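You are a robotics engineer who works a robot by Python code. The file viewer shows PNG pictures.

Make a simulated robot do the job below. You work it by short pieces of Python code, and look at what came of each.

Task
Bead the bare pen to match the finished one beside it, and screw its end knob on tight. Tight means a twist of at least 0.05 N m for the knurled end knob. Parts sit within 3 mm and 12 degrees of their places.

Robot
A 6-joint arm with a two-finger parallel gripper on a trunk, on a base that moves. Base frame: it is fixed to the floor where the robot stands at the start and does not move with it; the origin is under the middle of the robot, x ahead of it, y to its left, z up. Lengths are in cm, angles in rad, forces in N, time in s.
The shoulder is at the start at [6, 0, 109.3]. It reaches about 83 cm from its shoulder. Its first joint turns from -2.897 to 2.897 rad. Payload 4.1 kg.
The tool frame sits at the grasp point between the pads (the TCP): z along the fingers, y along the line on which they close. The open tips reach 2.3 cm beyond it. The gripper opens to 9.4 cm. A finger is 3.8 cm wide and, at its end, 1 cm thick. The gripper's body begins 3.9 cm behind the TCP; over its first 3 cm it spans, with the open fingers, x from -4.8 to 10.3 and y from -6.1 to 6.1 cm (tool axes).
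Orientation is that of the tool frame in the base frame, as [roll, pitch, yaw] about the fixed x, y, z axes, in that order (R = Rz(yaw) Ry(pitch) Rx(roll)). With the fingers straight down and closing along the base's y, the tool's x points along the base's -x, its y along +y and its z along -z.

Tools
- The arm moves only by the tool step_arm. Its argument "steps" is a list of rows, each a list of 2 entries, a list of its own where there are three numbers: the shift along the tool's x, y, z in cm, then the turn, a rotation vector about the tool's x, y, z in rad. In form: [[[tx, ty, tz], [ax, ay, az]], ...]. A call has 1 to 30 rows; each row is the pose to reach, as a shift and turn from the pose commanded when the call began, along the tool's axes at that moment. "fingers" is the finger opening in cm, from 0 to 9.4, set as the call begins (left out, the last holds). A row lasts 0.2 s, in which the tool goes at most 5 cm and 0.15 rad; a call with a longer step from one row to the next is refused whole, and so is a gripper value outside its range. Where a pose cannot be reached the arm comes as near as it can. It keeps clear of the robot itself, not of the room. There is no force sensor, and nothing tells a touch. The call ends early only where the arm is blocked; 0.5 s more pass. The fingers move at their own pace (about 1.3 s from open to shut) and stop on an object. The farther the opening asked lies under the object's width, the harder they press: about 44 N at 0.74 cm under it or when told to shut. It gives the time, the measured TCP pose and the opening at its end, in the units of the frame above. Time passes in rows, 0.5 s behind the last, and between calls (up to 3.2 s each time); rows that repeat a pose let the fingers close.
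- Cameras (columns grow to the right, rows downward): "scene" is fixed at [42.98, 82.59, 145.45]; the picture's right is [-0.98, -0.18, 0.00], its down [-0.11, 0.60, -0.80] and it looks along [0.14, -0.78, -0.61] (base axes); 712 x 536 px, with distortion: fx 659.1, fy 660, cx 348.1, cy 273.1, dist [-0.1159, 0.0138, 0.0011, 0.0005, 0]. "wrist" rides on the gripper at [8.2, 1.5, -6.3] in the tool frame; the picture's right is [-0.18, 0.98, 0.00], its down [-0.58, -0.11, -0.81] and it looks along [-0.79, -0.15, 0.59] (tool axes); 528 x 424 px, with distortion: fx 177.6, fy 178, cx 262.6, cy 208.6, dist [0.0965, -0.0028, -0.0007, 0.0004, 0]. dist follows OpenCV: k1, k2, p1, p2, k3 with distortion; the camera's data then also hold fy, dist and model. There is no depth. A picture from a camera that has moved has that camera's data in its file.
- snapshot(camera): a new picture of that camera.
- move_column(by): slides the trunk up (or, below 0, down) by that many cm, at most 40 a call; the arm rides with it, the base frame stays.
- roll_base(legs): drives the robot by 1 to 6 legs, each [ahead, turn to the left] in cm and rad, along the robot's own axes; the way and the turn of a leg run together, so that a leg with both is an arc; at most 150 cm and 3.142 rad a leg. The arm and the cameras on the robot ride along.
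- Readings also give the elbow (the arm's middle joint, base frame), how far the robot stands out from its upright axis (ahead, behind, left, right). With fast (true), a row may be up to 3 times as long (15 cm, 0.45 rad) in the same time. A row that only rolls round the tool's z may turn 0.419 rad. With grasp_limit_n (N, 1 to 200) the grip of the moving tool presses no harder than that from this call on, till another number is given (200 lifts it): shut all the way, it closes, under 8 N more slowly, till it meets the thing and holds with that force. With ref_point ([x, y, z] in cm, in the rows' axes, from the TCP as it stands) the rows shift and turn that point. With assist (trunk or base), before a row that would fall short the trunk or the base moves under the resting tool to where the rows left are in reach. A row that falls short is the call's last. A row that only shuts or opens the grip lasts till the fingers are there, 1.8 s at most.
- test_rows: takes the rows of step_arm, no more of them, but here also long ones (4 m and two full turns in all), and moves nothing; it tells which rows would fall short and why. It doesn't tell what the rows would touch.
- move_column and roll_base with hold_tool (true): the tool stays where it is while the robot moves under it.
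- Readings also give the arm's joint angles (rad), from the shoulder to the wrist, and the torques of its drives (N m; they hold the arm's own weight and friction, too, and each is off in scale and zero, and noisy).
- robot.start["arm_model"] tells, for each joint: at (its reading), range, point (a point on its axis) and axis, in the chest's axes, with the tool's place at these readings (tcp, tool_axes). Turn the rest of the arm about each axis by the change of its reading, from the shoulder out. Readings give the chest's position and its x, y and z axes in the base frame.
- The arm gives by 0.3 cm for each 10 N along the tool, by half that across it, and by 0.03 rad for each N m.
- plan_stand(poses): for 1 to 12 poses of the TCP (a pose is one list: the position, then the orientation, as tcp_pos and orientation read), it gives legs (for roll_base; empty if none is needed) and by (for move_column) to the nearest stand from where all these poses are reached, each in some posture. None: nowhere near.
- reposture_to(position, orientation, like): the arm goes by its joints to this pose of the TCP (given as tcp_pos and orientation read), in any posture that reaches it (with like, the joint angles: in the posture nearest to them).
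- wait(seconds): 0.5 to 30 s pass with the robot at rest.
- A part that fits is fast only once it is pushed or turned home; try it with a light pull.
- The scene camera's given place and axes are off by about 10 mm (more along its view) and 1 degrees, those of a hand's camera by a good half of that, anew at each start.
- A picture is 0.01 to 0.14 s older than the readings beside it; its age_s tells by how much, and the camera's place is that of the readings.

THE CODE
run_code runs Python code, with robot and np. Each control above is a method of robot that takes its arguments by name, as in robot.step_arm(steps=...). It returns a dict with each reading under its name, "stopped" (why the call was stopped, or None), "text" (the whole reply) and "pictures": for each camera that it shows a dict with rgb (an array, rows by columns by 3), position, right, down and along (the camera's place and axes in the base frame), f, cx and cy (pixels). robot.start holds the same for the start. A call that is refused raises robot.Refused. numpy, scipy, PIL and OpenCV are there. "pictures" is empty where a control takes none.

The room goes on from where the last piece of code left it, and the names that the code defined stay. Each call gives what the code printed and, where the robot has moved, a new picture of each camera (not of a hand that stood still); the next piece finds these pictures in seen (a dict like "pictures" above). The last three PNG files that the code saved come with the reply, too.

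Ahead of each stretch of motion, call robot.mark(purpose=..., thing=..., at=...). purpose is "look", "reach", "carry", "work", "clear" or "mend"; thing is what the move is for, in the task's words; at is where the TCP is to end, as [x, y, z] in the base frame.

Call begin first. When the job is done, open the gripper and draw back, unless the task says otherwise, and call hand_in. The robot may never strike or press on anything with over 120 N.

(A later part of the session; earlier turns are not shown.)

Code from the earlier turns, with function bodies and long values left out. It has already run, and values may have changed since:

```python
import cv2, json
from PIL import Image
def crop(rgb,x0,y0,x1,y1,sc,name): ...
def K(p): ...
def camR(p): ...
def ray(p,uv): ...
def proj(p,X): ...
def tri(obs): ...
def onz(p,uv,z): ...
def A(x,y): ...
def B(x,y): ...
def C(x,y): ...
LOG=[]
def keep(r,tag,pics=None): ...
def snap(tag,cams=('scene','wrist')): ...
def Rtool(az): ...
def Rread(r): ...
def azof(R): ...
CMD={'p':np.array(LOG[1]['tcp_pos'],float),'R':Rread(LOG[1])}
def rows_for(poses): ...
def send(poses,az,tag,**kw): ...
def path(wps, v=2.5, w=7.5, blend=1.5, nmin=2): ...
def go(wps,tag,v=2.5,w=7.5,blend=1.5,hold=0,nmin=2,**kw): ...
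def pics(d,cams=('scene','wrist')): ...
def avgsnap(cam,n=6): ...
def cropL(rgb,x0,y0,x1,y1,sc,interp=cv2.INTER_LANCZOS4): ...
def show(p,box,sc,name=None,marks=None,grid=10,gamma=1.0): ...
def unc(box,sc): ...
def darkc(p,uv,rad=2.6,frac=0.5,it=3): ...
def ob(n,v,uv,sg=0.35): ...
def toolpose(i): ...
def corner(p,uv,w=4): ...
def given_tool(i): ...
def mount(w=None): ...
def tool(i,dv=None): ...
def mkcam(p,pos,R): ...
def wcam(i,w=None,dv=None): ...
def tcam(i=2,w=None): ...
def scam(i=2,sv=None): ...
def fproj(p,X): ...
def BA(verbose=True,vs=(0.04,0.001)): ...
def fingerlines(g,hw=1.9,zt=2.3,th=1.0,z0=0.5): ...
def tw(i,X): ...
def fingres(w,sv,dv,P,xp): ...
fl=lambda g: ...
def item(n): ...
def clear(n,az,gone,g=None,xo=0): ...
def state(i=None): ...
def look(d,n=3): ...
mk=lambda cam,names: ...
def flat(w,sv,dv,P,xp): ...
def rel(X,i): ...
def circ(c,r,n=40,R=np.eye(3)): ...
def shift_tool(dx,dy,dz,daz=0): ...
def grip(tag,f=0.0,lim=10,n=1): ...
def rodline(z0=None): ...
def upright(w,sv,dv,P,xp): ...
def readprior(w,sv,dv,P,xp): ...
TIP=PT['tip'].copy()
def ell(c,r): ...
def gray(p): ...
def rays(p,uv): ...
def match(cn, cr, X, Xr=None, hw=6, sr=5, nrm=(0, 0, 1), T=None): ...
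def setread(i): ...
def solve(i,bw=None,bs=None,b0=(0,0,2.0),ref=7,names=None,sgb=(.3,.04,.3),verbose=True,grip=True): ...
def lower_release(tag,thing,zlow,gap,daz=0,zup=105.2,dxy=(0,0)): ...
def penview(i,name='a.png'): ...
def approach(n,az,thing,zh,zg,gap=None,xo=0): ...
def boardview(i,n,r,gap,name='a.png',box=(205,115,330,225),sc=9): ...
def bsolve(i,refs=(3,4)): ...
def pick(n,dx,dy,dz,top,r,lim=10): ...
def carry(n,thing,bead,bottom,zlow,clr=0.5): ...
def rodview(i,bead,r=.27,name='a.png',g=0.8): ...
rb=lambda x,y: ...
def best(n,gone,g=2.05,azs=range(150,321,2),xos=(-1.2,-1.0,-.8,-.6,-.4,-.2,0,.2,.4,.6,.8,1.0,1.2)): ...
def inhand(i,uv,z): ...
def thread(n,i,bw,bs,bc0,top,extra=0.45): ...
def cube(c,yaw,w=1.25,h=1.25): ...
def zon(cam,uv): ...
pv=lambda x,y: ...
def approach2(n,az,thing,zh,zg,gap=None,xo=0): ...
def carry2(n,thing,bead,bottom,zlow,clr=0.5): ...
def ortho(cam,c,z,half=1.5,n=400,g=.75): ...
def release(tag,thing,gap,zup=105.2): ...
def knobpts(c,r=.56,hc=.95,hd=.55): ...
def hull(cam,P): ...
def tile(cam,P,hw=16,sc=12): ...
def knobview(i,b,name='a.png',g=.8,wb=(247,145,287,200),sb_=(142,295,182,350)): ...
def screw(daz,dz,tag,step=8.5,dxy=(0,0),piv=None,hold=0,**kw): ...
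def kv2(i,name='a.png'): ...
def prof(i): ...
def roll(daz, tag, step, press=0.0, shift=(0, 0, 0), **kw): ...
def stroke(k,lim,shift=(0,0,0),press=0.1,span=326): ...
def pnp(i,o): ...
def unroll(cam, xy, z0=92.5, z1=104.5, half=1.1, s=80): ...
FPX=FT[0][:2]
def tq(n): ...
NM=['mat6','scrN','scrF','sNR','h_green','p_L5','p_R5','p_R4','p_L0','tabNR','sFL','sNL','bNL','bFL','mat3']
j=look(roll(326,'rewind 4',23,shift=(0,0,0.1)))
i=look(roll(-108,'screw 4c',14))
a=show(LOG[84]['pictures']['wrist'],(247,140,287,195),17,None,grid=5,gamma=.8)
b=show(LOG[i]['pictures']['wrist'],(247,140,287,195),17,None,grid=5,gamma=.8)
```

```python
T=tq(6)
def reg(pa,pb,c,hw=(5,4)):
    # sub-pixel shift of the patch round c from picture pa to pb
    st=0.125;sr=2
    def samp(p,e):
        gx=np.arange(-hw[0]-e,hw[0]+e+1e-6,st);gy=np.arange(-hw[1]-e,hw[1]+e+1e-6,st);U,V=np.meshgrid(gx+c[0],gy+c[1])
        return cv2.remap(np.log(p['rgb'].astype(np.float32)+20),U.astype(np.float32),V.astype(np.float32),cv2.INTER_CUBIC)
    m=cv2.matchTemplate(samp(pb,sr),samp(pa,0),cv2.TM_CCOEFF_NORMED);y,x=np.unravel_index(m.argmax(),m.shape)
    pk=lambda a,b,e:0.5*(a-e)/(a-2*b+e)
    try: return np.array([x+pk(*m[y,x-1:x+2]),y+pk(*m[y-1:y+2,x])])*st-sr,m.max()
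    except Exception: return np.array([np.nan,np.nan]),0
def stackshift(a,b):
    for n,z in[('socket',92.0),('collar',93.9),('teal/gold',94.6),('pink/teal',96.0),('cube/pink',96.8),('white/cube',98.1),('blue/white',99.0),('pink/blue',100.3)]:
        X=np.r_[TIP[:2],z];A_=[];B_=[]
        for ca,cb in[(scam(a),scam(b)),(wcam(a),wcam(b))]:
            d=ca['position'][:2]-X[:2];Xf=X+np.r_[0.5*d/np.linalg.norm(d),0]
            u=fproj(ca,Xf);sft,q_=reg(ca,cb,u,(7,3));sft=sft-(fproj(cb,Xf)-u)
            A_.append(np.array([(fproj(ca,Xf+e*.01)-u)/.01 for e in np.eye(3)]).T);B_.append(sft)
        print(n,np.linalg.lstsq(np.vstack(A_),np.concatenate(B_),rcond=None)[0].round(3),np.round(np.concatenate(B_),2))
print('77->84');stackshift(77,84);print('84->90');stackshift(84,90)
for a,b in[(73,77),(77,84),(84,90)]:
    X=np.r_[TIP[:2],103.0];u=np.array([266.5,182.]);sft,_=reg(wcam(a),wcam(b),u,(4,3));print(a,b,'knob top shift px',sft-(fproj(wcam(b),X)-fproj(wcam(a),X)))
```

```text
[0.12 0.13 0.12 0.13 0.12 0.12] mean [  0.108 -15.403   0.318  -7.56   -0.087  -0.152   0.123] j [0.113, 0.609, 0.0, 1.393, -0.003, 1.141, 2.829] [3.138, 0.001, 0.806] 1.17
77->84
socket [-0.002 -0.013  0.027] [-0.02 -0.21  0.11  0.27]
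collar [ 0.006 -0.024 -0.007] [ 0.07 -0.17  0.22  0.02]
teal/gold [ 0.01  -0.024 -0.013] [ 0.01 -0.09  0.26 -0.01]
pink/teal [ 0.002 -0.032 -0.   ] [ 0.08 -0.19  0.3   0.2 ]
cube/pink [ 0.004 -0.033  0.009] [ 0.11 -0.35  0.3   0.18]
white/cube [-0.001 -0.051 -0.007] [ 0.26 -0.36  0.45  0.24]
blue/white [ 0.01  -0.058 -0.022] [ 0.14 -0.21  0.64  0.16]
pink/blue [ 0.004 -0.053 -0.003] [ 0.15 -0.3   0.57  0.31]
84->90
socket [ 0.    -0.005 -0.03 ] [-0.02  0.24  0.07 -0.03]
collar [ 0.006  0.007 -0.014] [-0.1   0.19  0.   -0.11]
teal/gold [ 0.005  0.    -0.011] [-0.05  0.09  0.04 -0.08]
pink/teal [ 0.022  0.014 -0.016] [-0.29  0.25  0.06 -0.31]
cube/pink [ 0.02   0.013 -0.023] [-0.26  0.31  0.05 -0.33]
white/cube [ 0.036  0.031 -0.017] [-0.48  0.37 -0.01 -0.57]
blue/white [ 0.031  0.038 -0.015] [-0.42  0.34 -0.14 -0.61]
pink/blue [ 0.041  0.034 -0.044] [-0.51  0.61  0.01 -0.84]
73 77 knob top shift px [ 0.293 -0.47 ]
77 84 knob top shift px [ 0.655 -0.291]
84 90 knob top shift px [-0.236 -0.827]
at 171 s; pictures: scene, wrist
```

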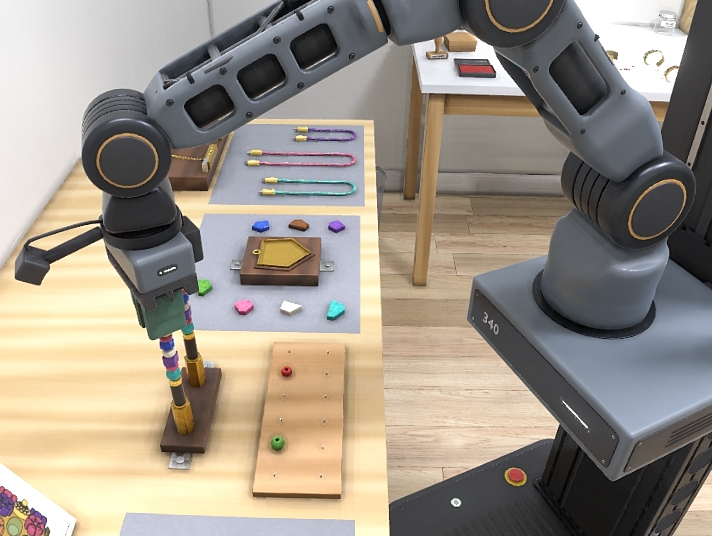

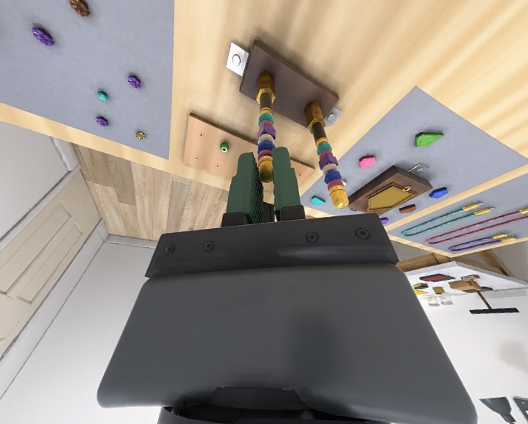

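```python
def inhand_shift(a,b):
    A_=LOG[a]['pictures']['wrist'];B_=LOG[b]['pictures']['wrist']
    def edge(p):
        v=p['rgb'].astype(float)[176:188,265:269].mean(1).mean(1);lo=v[3:6].min();hi=v[-2:].mean();t=lo+.6*(hi-lo);k=np.where(v>t)[0];k=k[k>2][0]
        return 176+k-1+(t-v[k-1])/(v[k]-v[k-1])
    print('knob top edge px',round(edge(A_),2),'->',round(edge(B_),2))
inhand_shift(88,89);inhand_shift(89,90);inhand_shift(83,84)
robot.mark(purpose='work',thing='end knob',at=[TIP[0],TIP[1],104.3])
send([(CMD['p'].copy(),CMD['R'])],CMD['az'],'open 5',fingers=2.0)
j=look(roll(326,'rewind 5',23,shift=(0,0,0.1)))
g5=look(grip('regrip 5',lim=13))
i=look(roll(-163,'screw 5a',15,press=0.13))
inhand_shift(g5,i)
a=show(LOG[g5]['pictures']['wrist'],(247,140,287,195),17,None,grid=5,gamma=.8);b=show(LOG[i]['pictures']['wrist'],(247,140,287,195),17,None,grid=5,gamma=.8)
Image.fromarray(np.hstack([a,b])).save('a.png')
for v in(75,81,86,j): print(v,np.round(prof(v)[:,0]).astype(int))
Image.fromarray(np.hstack([unroll(scam(v),TIP[:2],z0=89,z1=105,s=70,half=1.5) for v in(75,81,86,j,i)])).save('b.png')
```

```text
knob top edge px 182.29 -> 182.37
knob top edge px 182.37 -> 182.35
knob top edge px 182.98 -> 183.18
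91 open 5 stop None tcp [68.67, 38.08, 104.3] [3.14, 0.002, 0.815] gap 1.95 j [0.113, 0.609, 0.0, 1.395, -0.003, 1.138, 2.822] tq [0.25, -16.99, 0.3, -8.59, -0.1, -0.2, 0.09] pics []
   resid [-0.18  0.1   0.03] [-0.003  0.     0.003]
92 rewind 5 stop None tcp [68.75, 38.08, 104.47] [3.141, 0.001, 0.22] gap 1.95 j [0.115, 0.609, 0.0, 1.391, -0.002, 1.143, -2.871] tq [-0.07, -16.31, 0.38, -8.71, -0.15, -0.11, 0.08] pics []
   resid [-0.1  0.1  0.1] [-0.001  0.001  0.002]
given-cmd [-0.256  0.045 -0.162] [-1.14  -0.053  5.823]  read-given [0.156 0.055 0.262]
93 regrip 5 stop None tcp [68.75, 38.1, 104.47] [3.14, -0.001, 0.225] gap 1.15 j [0.113, 0.609, 0.0, 1.391, -0.002, 1.143, -2.873] tq [0.04, -16.79, 0.36, -8.4, -0.11, -0.2, 0.16] pics []
   resid [-0.1   0.12  0.1 ] [-0.001 -0.001  0.007]
given-cmd [-0.206  0.013 -0.022] [-1.714  0.007  6.867]  read-given [0.106 0.107 0.122]
94 screw 5a stop None tcp [68.73, 38.07, 104.44] [-3.141, -0.002, -2.629] gap 1.15 j [0.115, 0.611, 0.0, 1.389, -0.002, 1.143, -0.021] tq [0.16, -15.09, 0.29, -7.93, -0.08, -0.18, 0.19] pics []
   resid [-0.12  0.09  0.2 ] [-0.001  0.001 -0.002]
given-cmd [-0.069  0.162  0.024] [-2.046 -0.265  0.539]  read-given [-0.051 -0.072  0.176]
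knob top edge px 182.52 -> 182.29
75 [ 46  43  46  78 159 165 166 153 129 169 272 256 247 213 127 239 240 240 241 237 235 232 230 231 222 212 195 182 166 154 222 232 217 179 166 166 172 245 297
 292]
81 [ 47  43  44  58 126 158 167 164 147 138 244 267 245 240 158 236 242 245 246 243 241 239 236 235 228 216 197 184 163 151 226 232 219 190 165 200 187 249 298
 290]
86 [ 45  43  44  63 136 163 171 163 145 139 261 271 249 239 233 241 242 245 246 242 241 237 237 235 226 214 199 179 157 194 245 231 208 203 201 193 217 294 295
 285]
92 [ 47  43  46  70 143 159 162 152 133 135 260 262 240 233 228 240 239 240 241 236 233 230 228 228 214 200 184 167 147 195 237 219 191 181 175 167 189 301 295
 284]
at 179 s; pictures: scene, wrist, a.png, b.png
```

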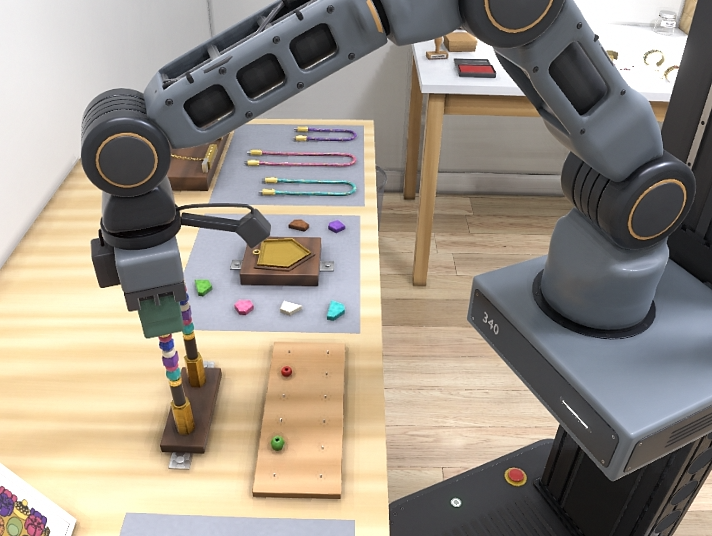

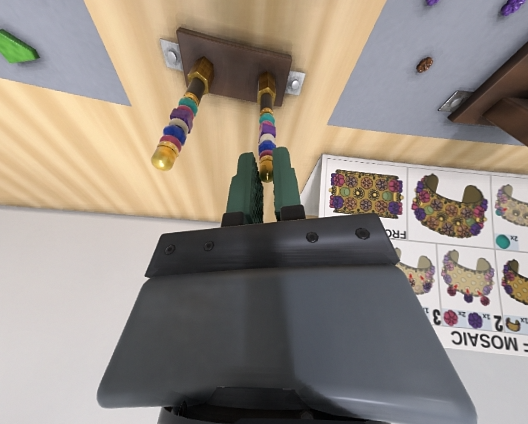

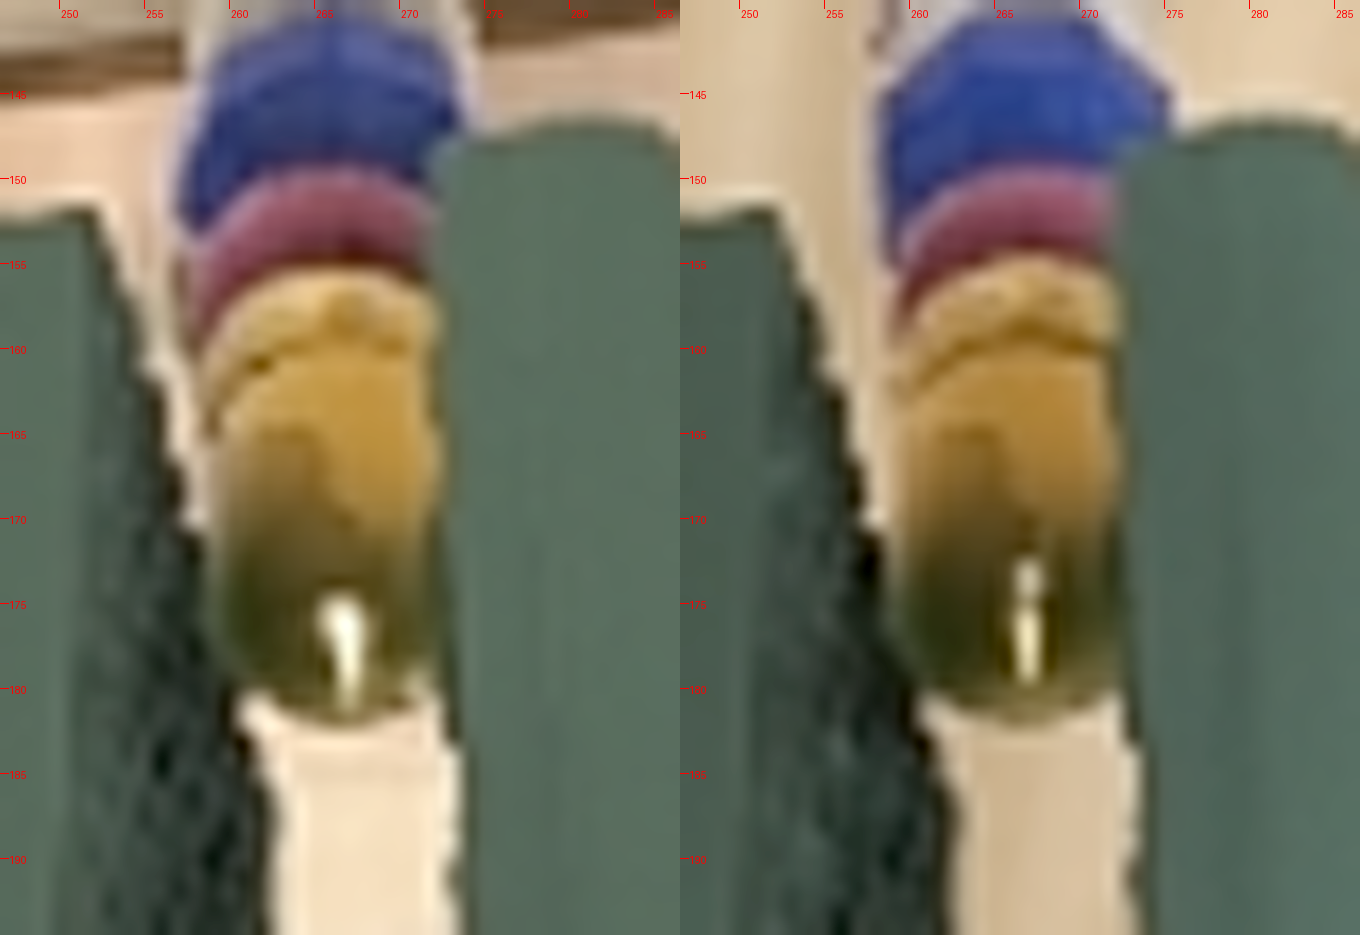

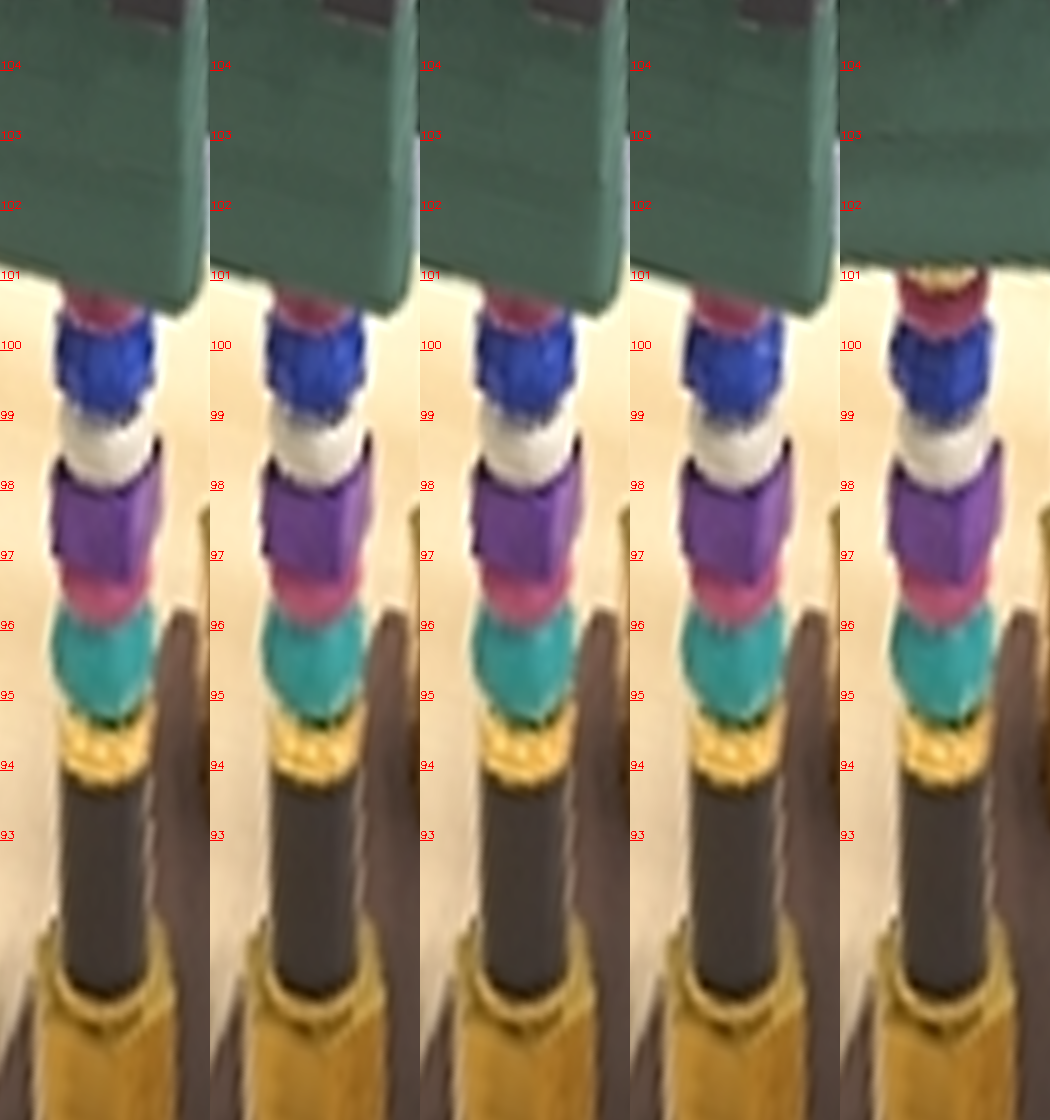

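```python
i=look(roll(-163,'screw 5b',15,fingers=0.0,grasp_limit_n=9))
inhand_shift(94,i);inhand_shift(90,i)
solve(i,ref=77,names=NM,verbose=False);print(tool(i)[0],rel(TIP,i))
stackshift(90,i)
a=show(LOG[90]['pictures']['wrist'],(247,140,287,195),17,None,grid=5,gamma=.8);b=show(LOG[i]['pictures']['wrist'],(247,140,287,195),17,None,grid=5,gamma=.8)
Image.fromarray(np.hstack([a,b])).save('a.png')
Image.fromarray(np.hstack([unroll(wcam(v),TIP[:2],z0=89,z1=105,s=70,half=1.2) for v in(84,90,i)]+[unroll(scam(v),TIP[:2],z0=89,z1=105,s=70,half=1.2) for v in(84,90,i)])).save('b.png')
```

```text
95 screw 5b stop None tcp [68.77, 38.13, 104.32] [3.139, -0.003, 0.814] gap 1.19 j [0.113, 0.607, 0.0, 1.396, -0.002, 1.133, 2.82] tq [0.03, -17.0, 0.18, -8.05, -0.19, -0.14, 0.17] pics []
   resid [-0.08  0.15  0.08] [ 0.    -0.004  0.002]
given-cmd [-0.353  0.124  0.064] [-0.539 -5.34   5.047]  read-given [0.274 0.026 0.016]
knob top edge px 182.29 -> 183.28
knob top edge px 182.35 -> 183.28
[ 68.67   38.167 104.239] [-0.05   0.004  2.19 ]
socket [0.002 0.021 0.01 ] [ 0.02 -0.06 -0.21 -0.24]
collar [-0.014  0.022  0.027] [ 0.   -0.   -0.26  0.13]
teal/gold [-0.005  0.021  0.016] [ 0.01 -0.02 -0.24 -0.07]
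pink/teal [-0.01   0.016  0.032] [ 0.   -0.11 -0.22  0.15]
cube/pink [-0.011  0.004  0.007] [ 0.08 -0.01 -0.11  0.12]
white/cube [0.001 0.008 0.004] [-0.06  0.04 -0.06 -0.02]
blue/white [-0.001  0.015 -0.013] [-0.01  0.16 -0.17 -0.21]
pink/blue [ 0.01   0.012 -0.027] [-0.07  0.22 -0.07 -0.42]
at 182 s; pictures: scene, wrist, a.png, b.png
```

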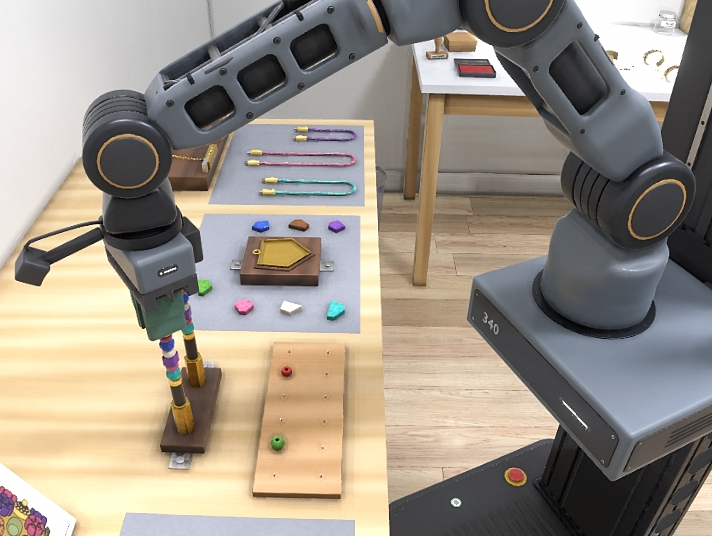

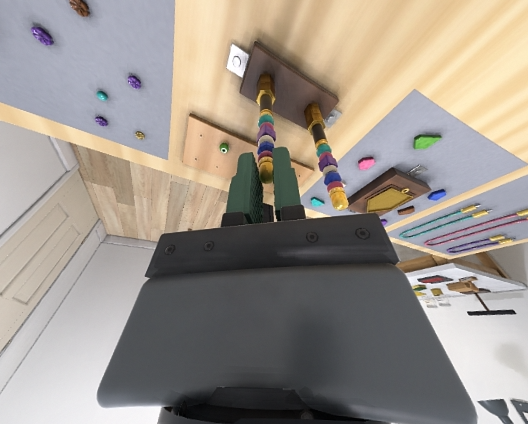

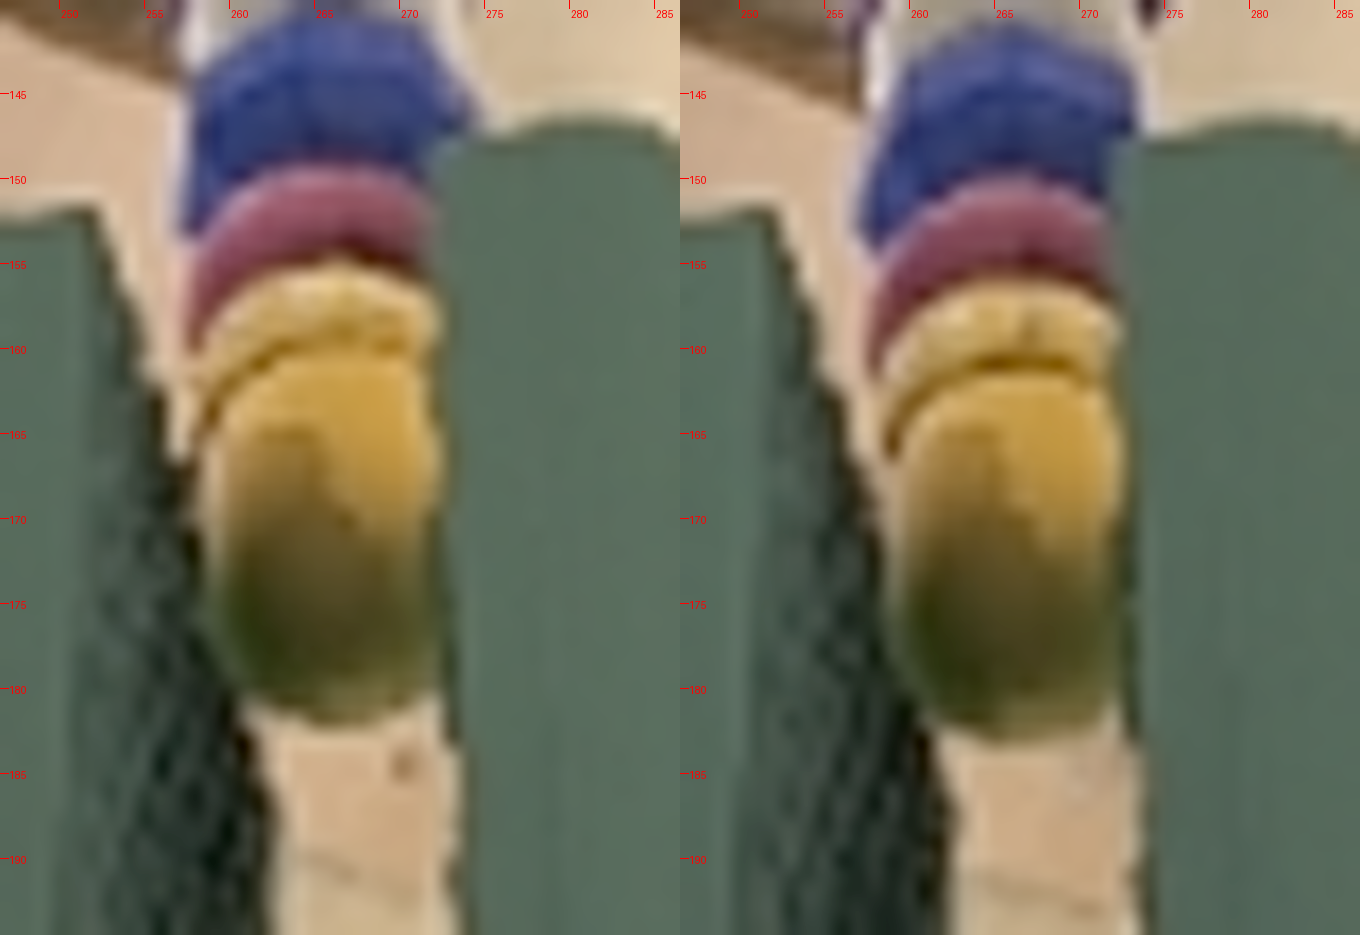

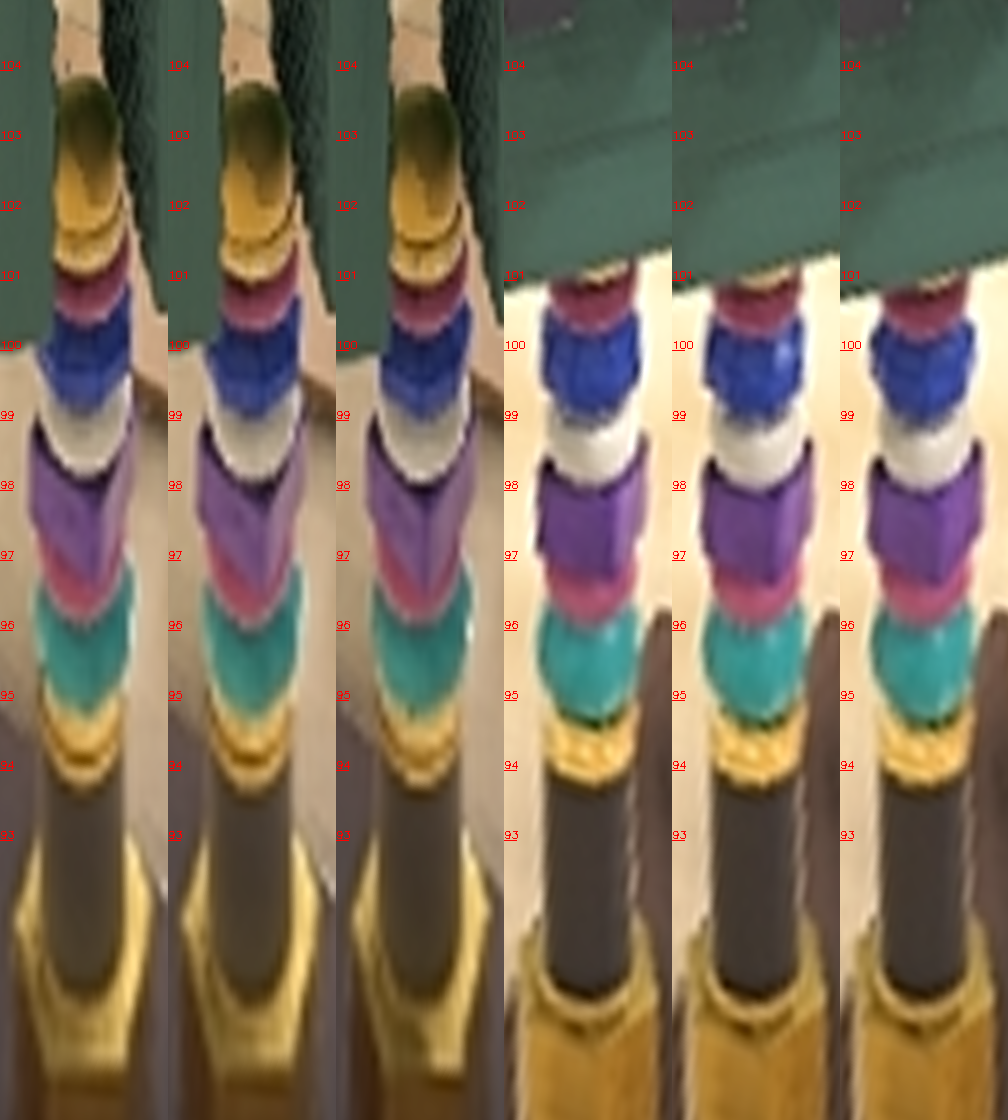

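```python
def big(cam,z0=93.3,z1=102.5,xy=None): return unroll(cam,TIP[:2] if xy is None else xy,z0=z0,z1=z1,s=105,half=1.1)
Image.fromarray(np.hstack([big(scam(v)) for v in(66,81,86,90,92,94,95)])).save('a.png')
Image.fromarray(np.hstack([big(wcam(v)) for v in(75,81,86,92,84,90,95)])).save('b.png')
for v,xy in[(95,TIP[:2]),(95,FPX)]:
    for cam in(scam(v),wcam(v)):
        d=cam['position'][:2]-xy;print(np.degrees(np.arctan2(d[1],d[0])))
```

```text
120.57555846527035
37.797004621602774
118.02965223060328
64.09305773520491
at 182 s; pictures: a.png, b.png
```

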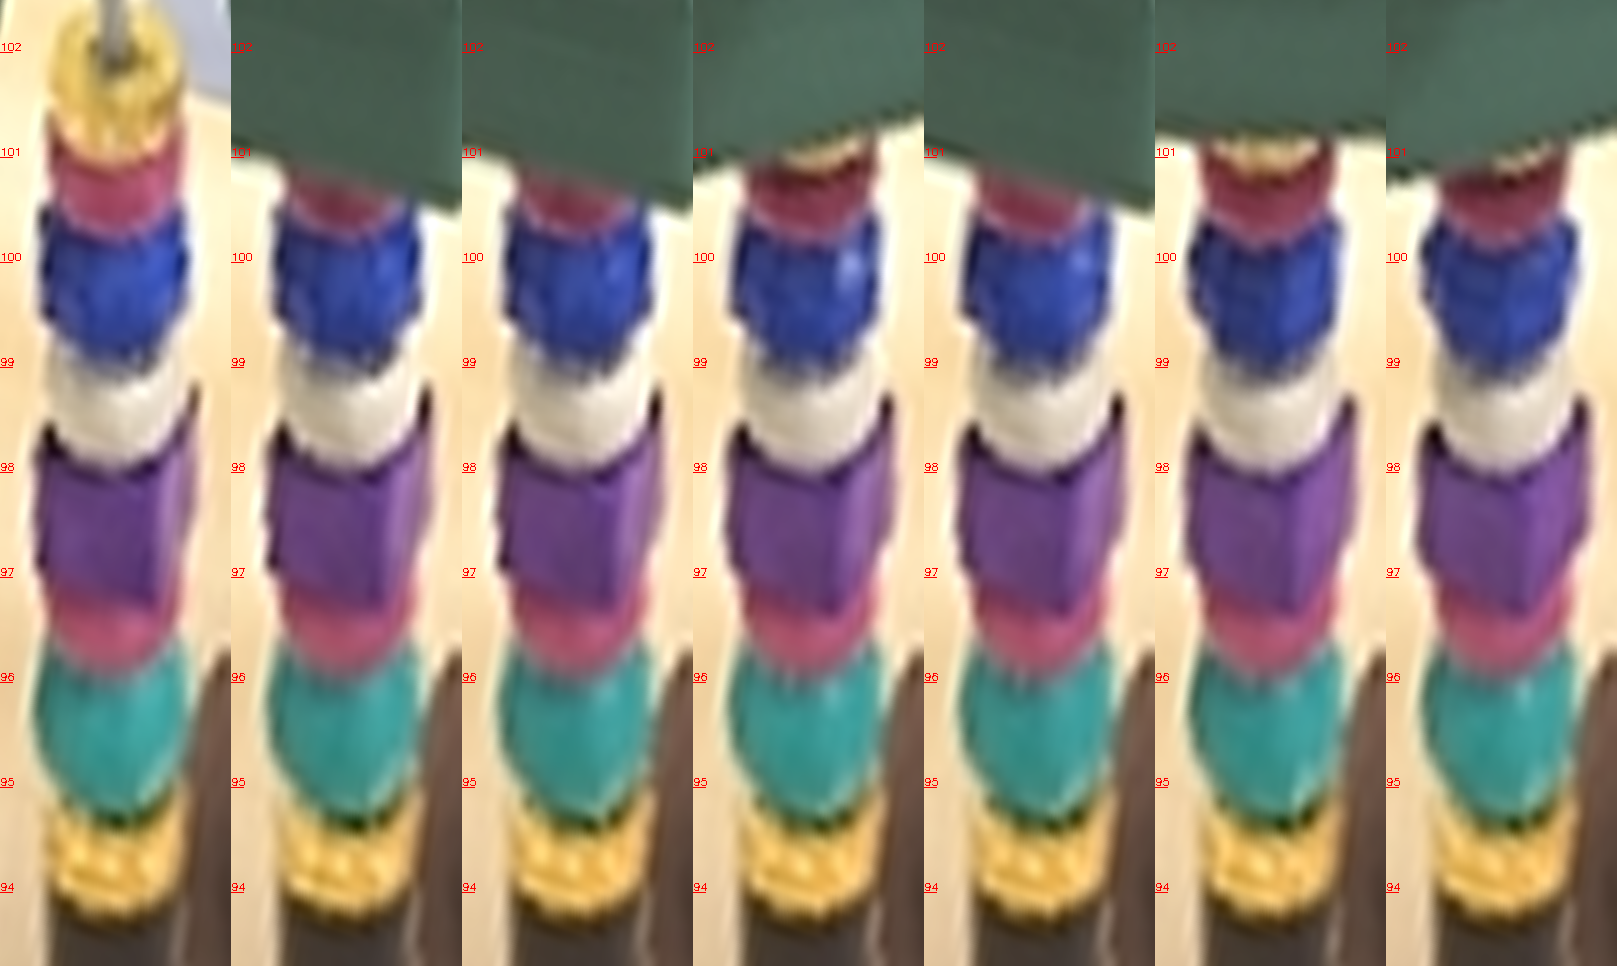

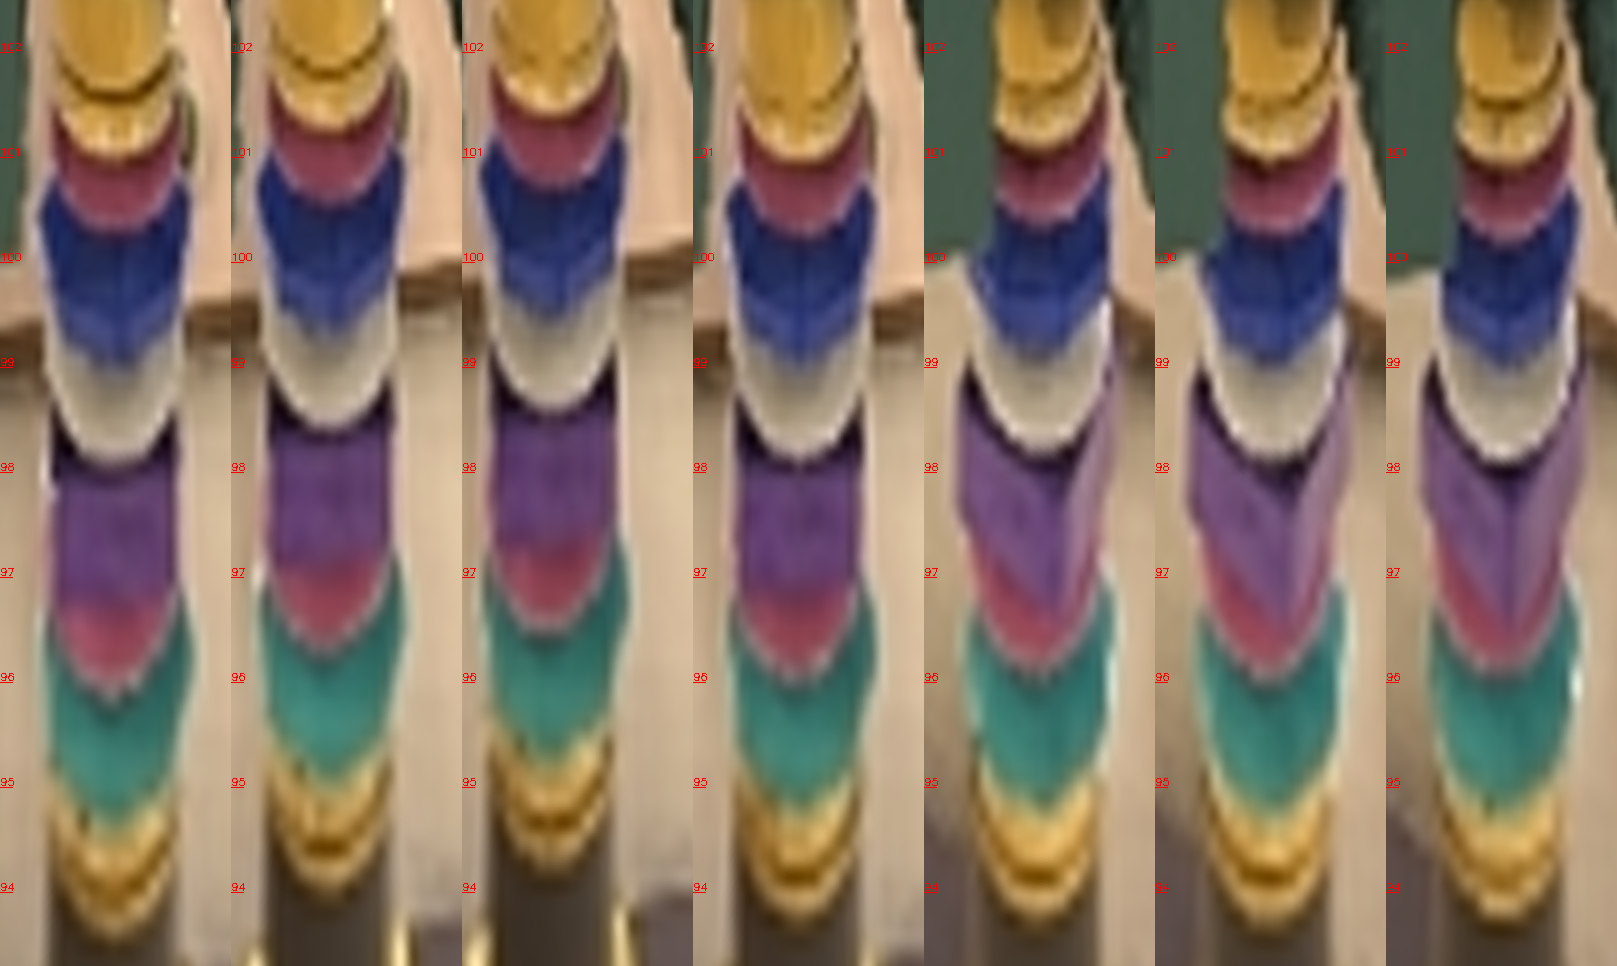

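```python
robot.mark(purpose='look',thing='end knob (grip friction, to measure the twist)',at=[TIP[0],TIP[1],104.2])
i=look(go([shift_tool(0,0,0.5)],'friction press',v=0.2,nmin=3))
inhand_shift(95,i)
solve(i,ref=77,names=NM,verbose=False);print(tool(i)[0],rel(TIP,i))
t_=np.array(LOG[i]['joint torques']);print('force from shoulder',(t_[1]+16.75)/0.525,'from elbow',(t_[3]+8.45)/0.345)
a=show(LOG[95]['pictures']['wrist'],(247,140,287,195),17,None,grid=5,gamma=.8);b=show(LOG[i]['pictures']['wrist'],(247,140,287,195),17,None,grid=5,gamma=.8)
Image.fromarray(np.hstack([a,b])).save('a.png')
Image.fromarray(np.hstack([big(scam(2),xy=FPX),big(scam(i)),big(wcam(i),xy=FPX),big(wcam(i)),big(wcam(92),xy=FPX),big(wcam(2),xy=FPX)])).save('b.png')
```

```text
96 friction press stop None tcp [68.69, 38.18, 104.23] [3.135, -0.008, 0.817] gap 1.23 j [0.115, 0.609, 0.0, 1.398, -0.002, 1.126, 2.817] tq [1.21, -13.11, 0.27, -5.94, -0.23, -0.23, 0.1] pics []
   resid [-0.16  0.2   0.49] [ 0.001 -0.01   0.005]
given-cmd [-0.16  -0.045  0.481] [ 1.995 -6.949  5.781]  read-given [-0.     0.245  0.009]
knob top edge px 183.28 -> 184.23
[ 68.657  38.154 104.156] [-0.04   0.002  2.106]
force from shoulder 6.9333333333333345 from elbow 7.275362318840577
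at 183 s; pictures: scene, wrist, a.png, b.png
```

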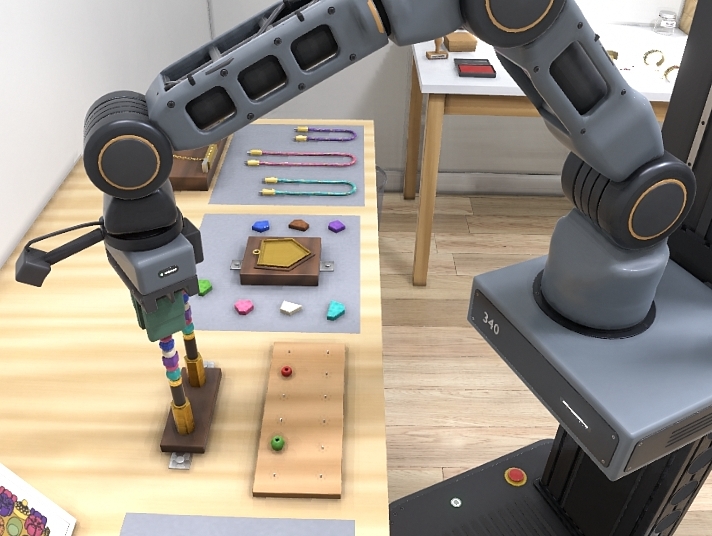

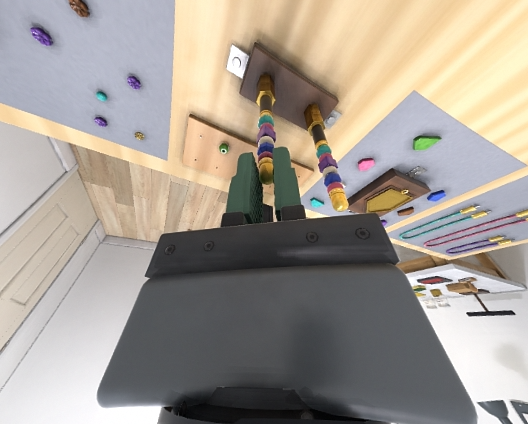

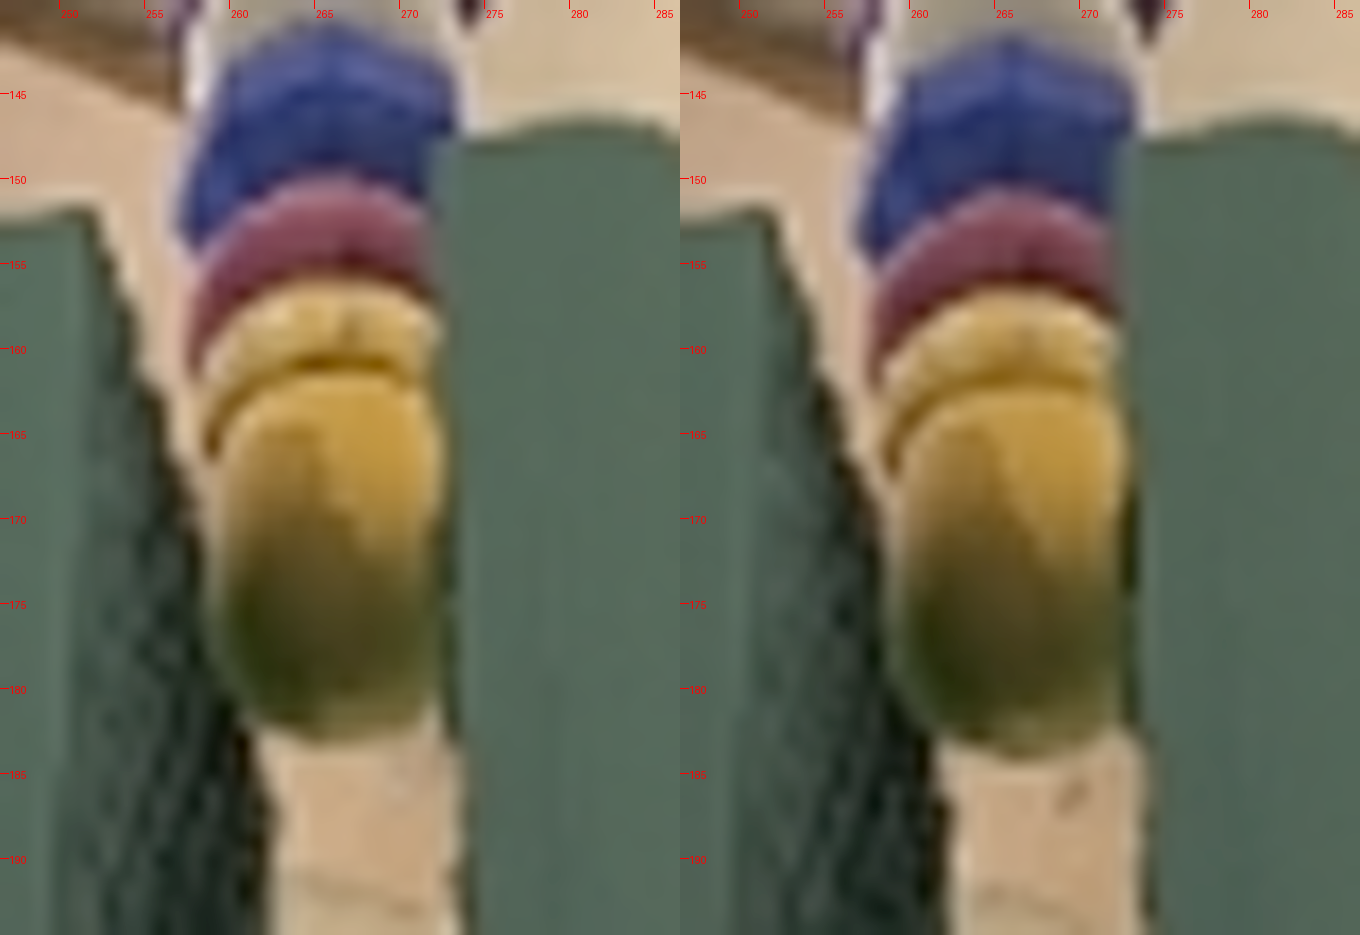

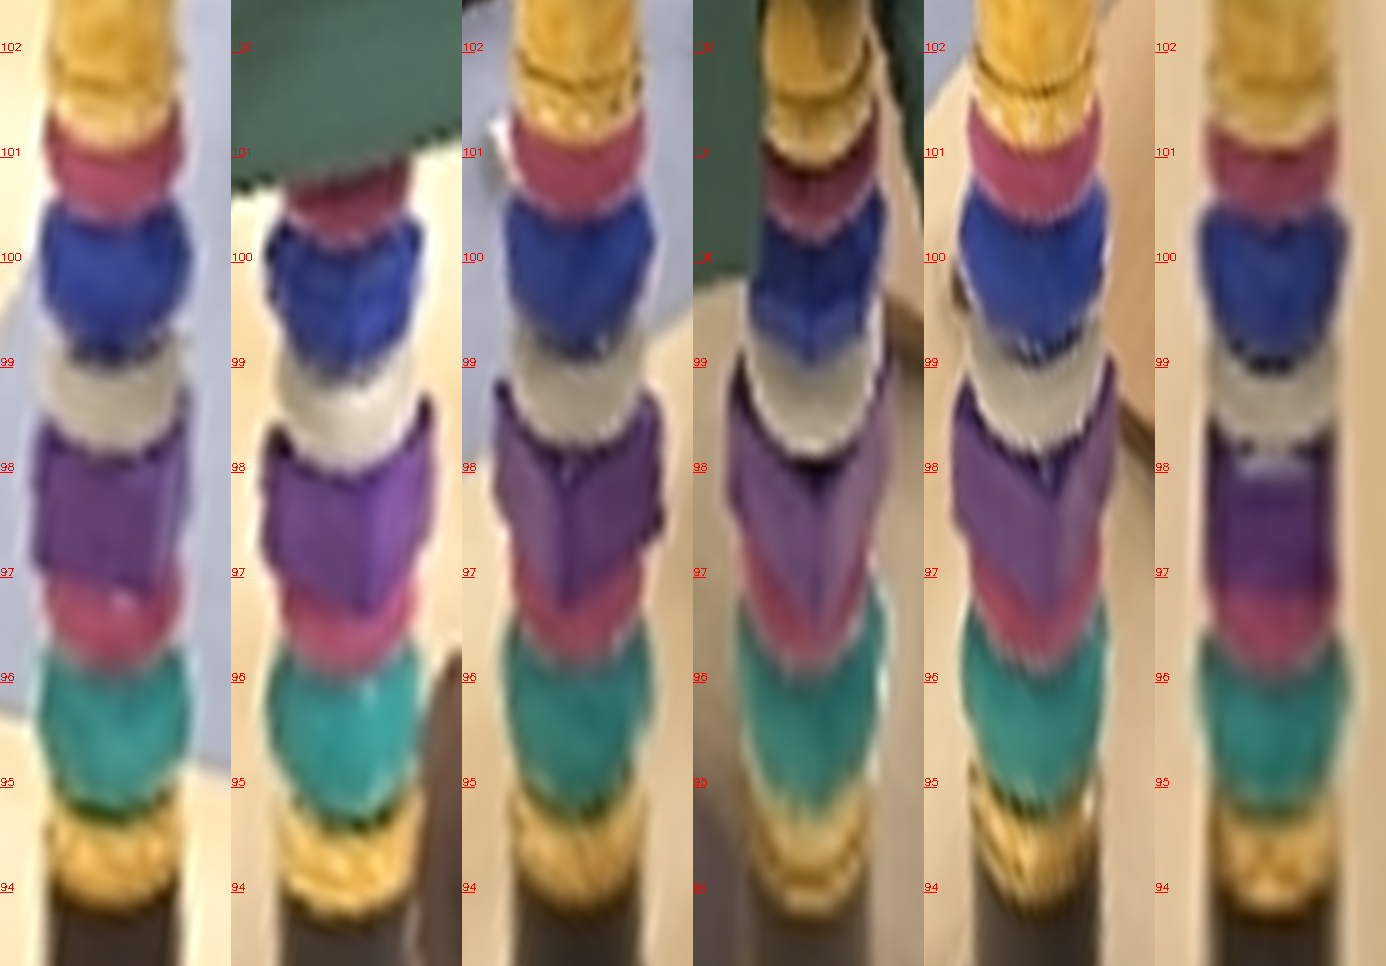

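```python
robot.mark(purpose='work',thing='end knob',at=[TIP[0],TIP[1],104.3])
go([shift_tool(0,0,-0.41)],'unload',v=0.25,nmin=2)
send([(CMD['p'].copy(),CMD['R'])],CMD['az'],'open 6',fingers=2.0)
j=look(roll(326,'rewind 6',23,shift=(0,0,0.22)))
g6=look(grip('regrip 6',lim=19))
i=look(roll(-110,'screw 6a',14,press=0.18))
inhand_shift(g6,i)
def force(i): t_=LOG[i]['joint torques'];print('press',round((t_[1]+16.75)/0.525,1),round((t_[3]+8.45)/0.345,1),'twist',round(t_[6]-0.122,3))
force(i)
a=show(LOG[g6]['pictures']['wrist'],(247,140,287,195),17,None,grid=5,gamma=.8);b=show(LOG[i]['pictures']['wrist'],(247,140,287,195),17,None,grid=5,gamma=.8)
Image.fromarray(np.hstack([a,b])).save('a.png')
Image.fromarray(np.hstack([big(scam(v)) for v in(95,j,g6,i)])).save('b.png')
```

```text
97 unload stop None tcp [68.69, 38.19, 104.22] [3.136, -0.002, 0.818] gap 1.24 j [0.113, 0.609, 0.0, 1.398, -0.003, 1.131, 2.819] tq [0.36, -16.13, 0.27, -8.55, -0.14, -0.17, 0.09] pics []
   resid [-0.16  0.21  0.07] [-0.002 -0.005  0.006]
98 open 6 stop None tcp [68.69, 38.19, 104.21] [3.134, -0.002, 0.818] gap 2.02 j [0.113, 0.609, 0.0, 1.398, -0.003, 1.131, 2.819] tq [0.25, -16.82, 0.2, -8.58, -0.08, -0.2, 0.13] pics []
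   resid [-0.16  0.21  0.06] [-0.004 -0.007  0.006]
99 rewind 6 stop None tcp [68.64, 38.09, 104.47] [3.141, -0.004, 0.222] gap 2.02 j [0.113, 0.607, 0.0, 1.393, -0.002, 1.136, -2.871] tq [-0.06, -17.05, 0.34, -8.21, -0.21, -0.24, 0.11] pics []
   resid [-0.21  0.11  0.1 ] [ 0.    -0.004  0.004]
given-cmd [-0.141  0.172  0.001] [ 1.965 -5.449  7.326]  read-given [-0.069 -0.062  0.099]
100 regrip 6 stop None tcp [68.69, 38.04, 104.46] [-3.14, 0.003, 0.224] gap 1.18 j [0.117, 0.611, 0.0, 1.388, 0.0, 1.147, -2.876] tq [0.46, -16.47, 0.17, -8.61, -0.09, -0.11, 0.09] pics []
   resid [-0.16  0.06  0.09] [0.001 0.003 0.006]
given-cmd [-0.239 -0.085 -0.041] [-1.301  3.624  6.954]  read-given [0.079 0.146 0.131]
101 screw 6a stop None tcp [68.61, 38.09, 104.3] [-3.139, 0.0, -1.697] gap 1.17 j [0.115, 0.609, 0.0, 1.393, 0.0, 1.138, -0.955] tq [0.74, -16.18, 0.31, -9.09, -0.08, -0.35, 0.21] pics []
   resid [-0.24  0.11  0.11] [-0.    -0.003  0.005]
given-cmd [-0.18   0.197  0.044] [ 1.564 -1.434  5.44 ]  read-given [-0.06  -0.087  0.066]
knob top edge px 182.74 -> 183.07
press 1.1 -1.9 twist 0.088
at 192 s; pictures: scene, wrist, a.png, b.png
```

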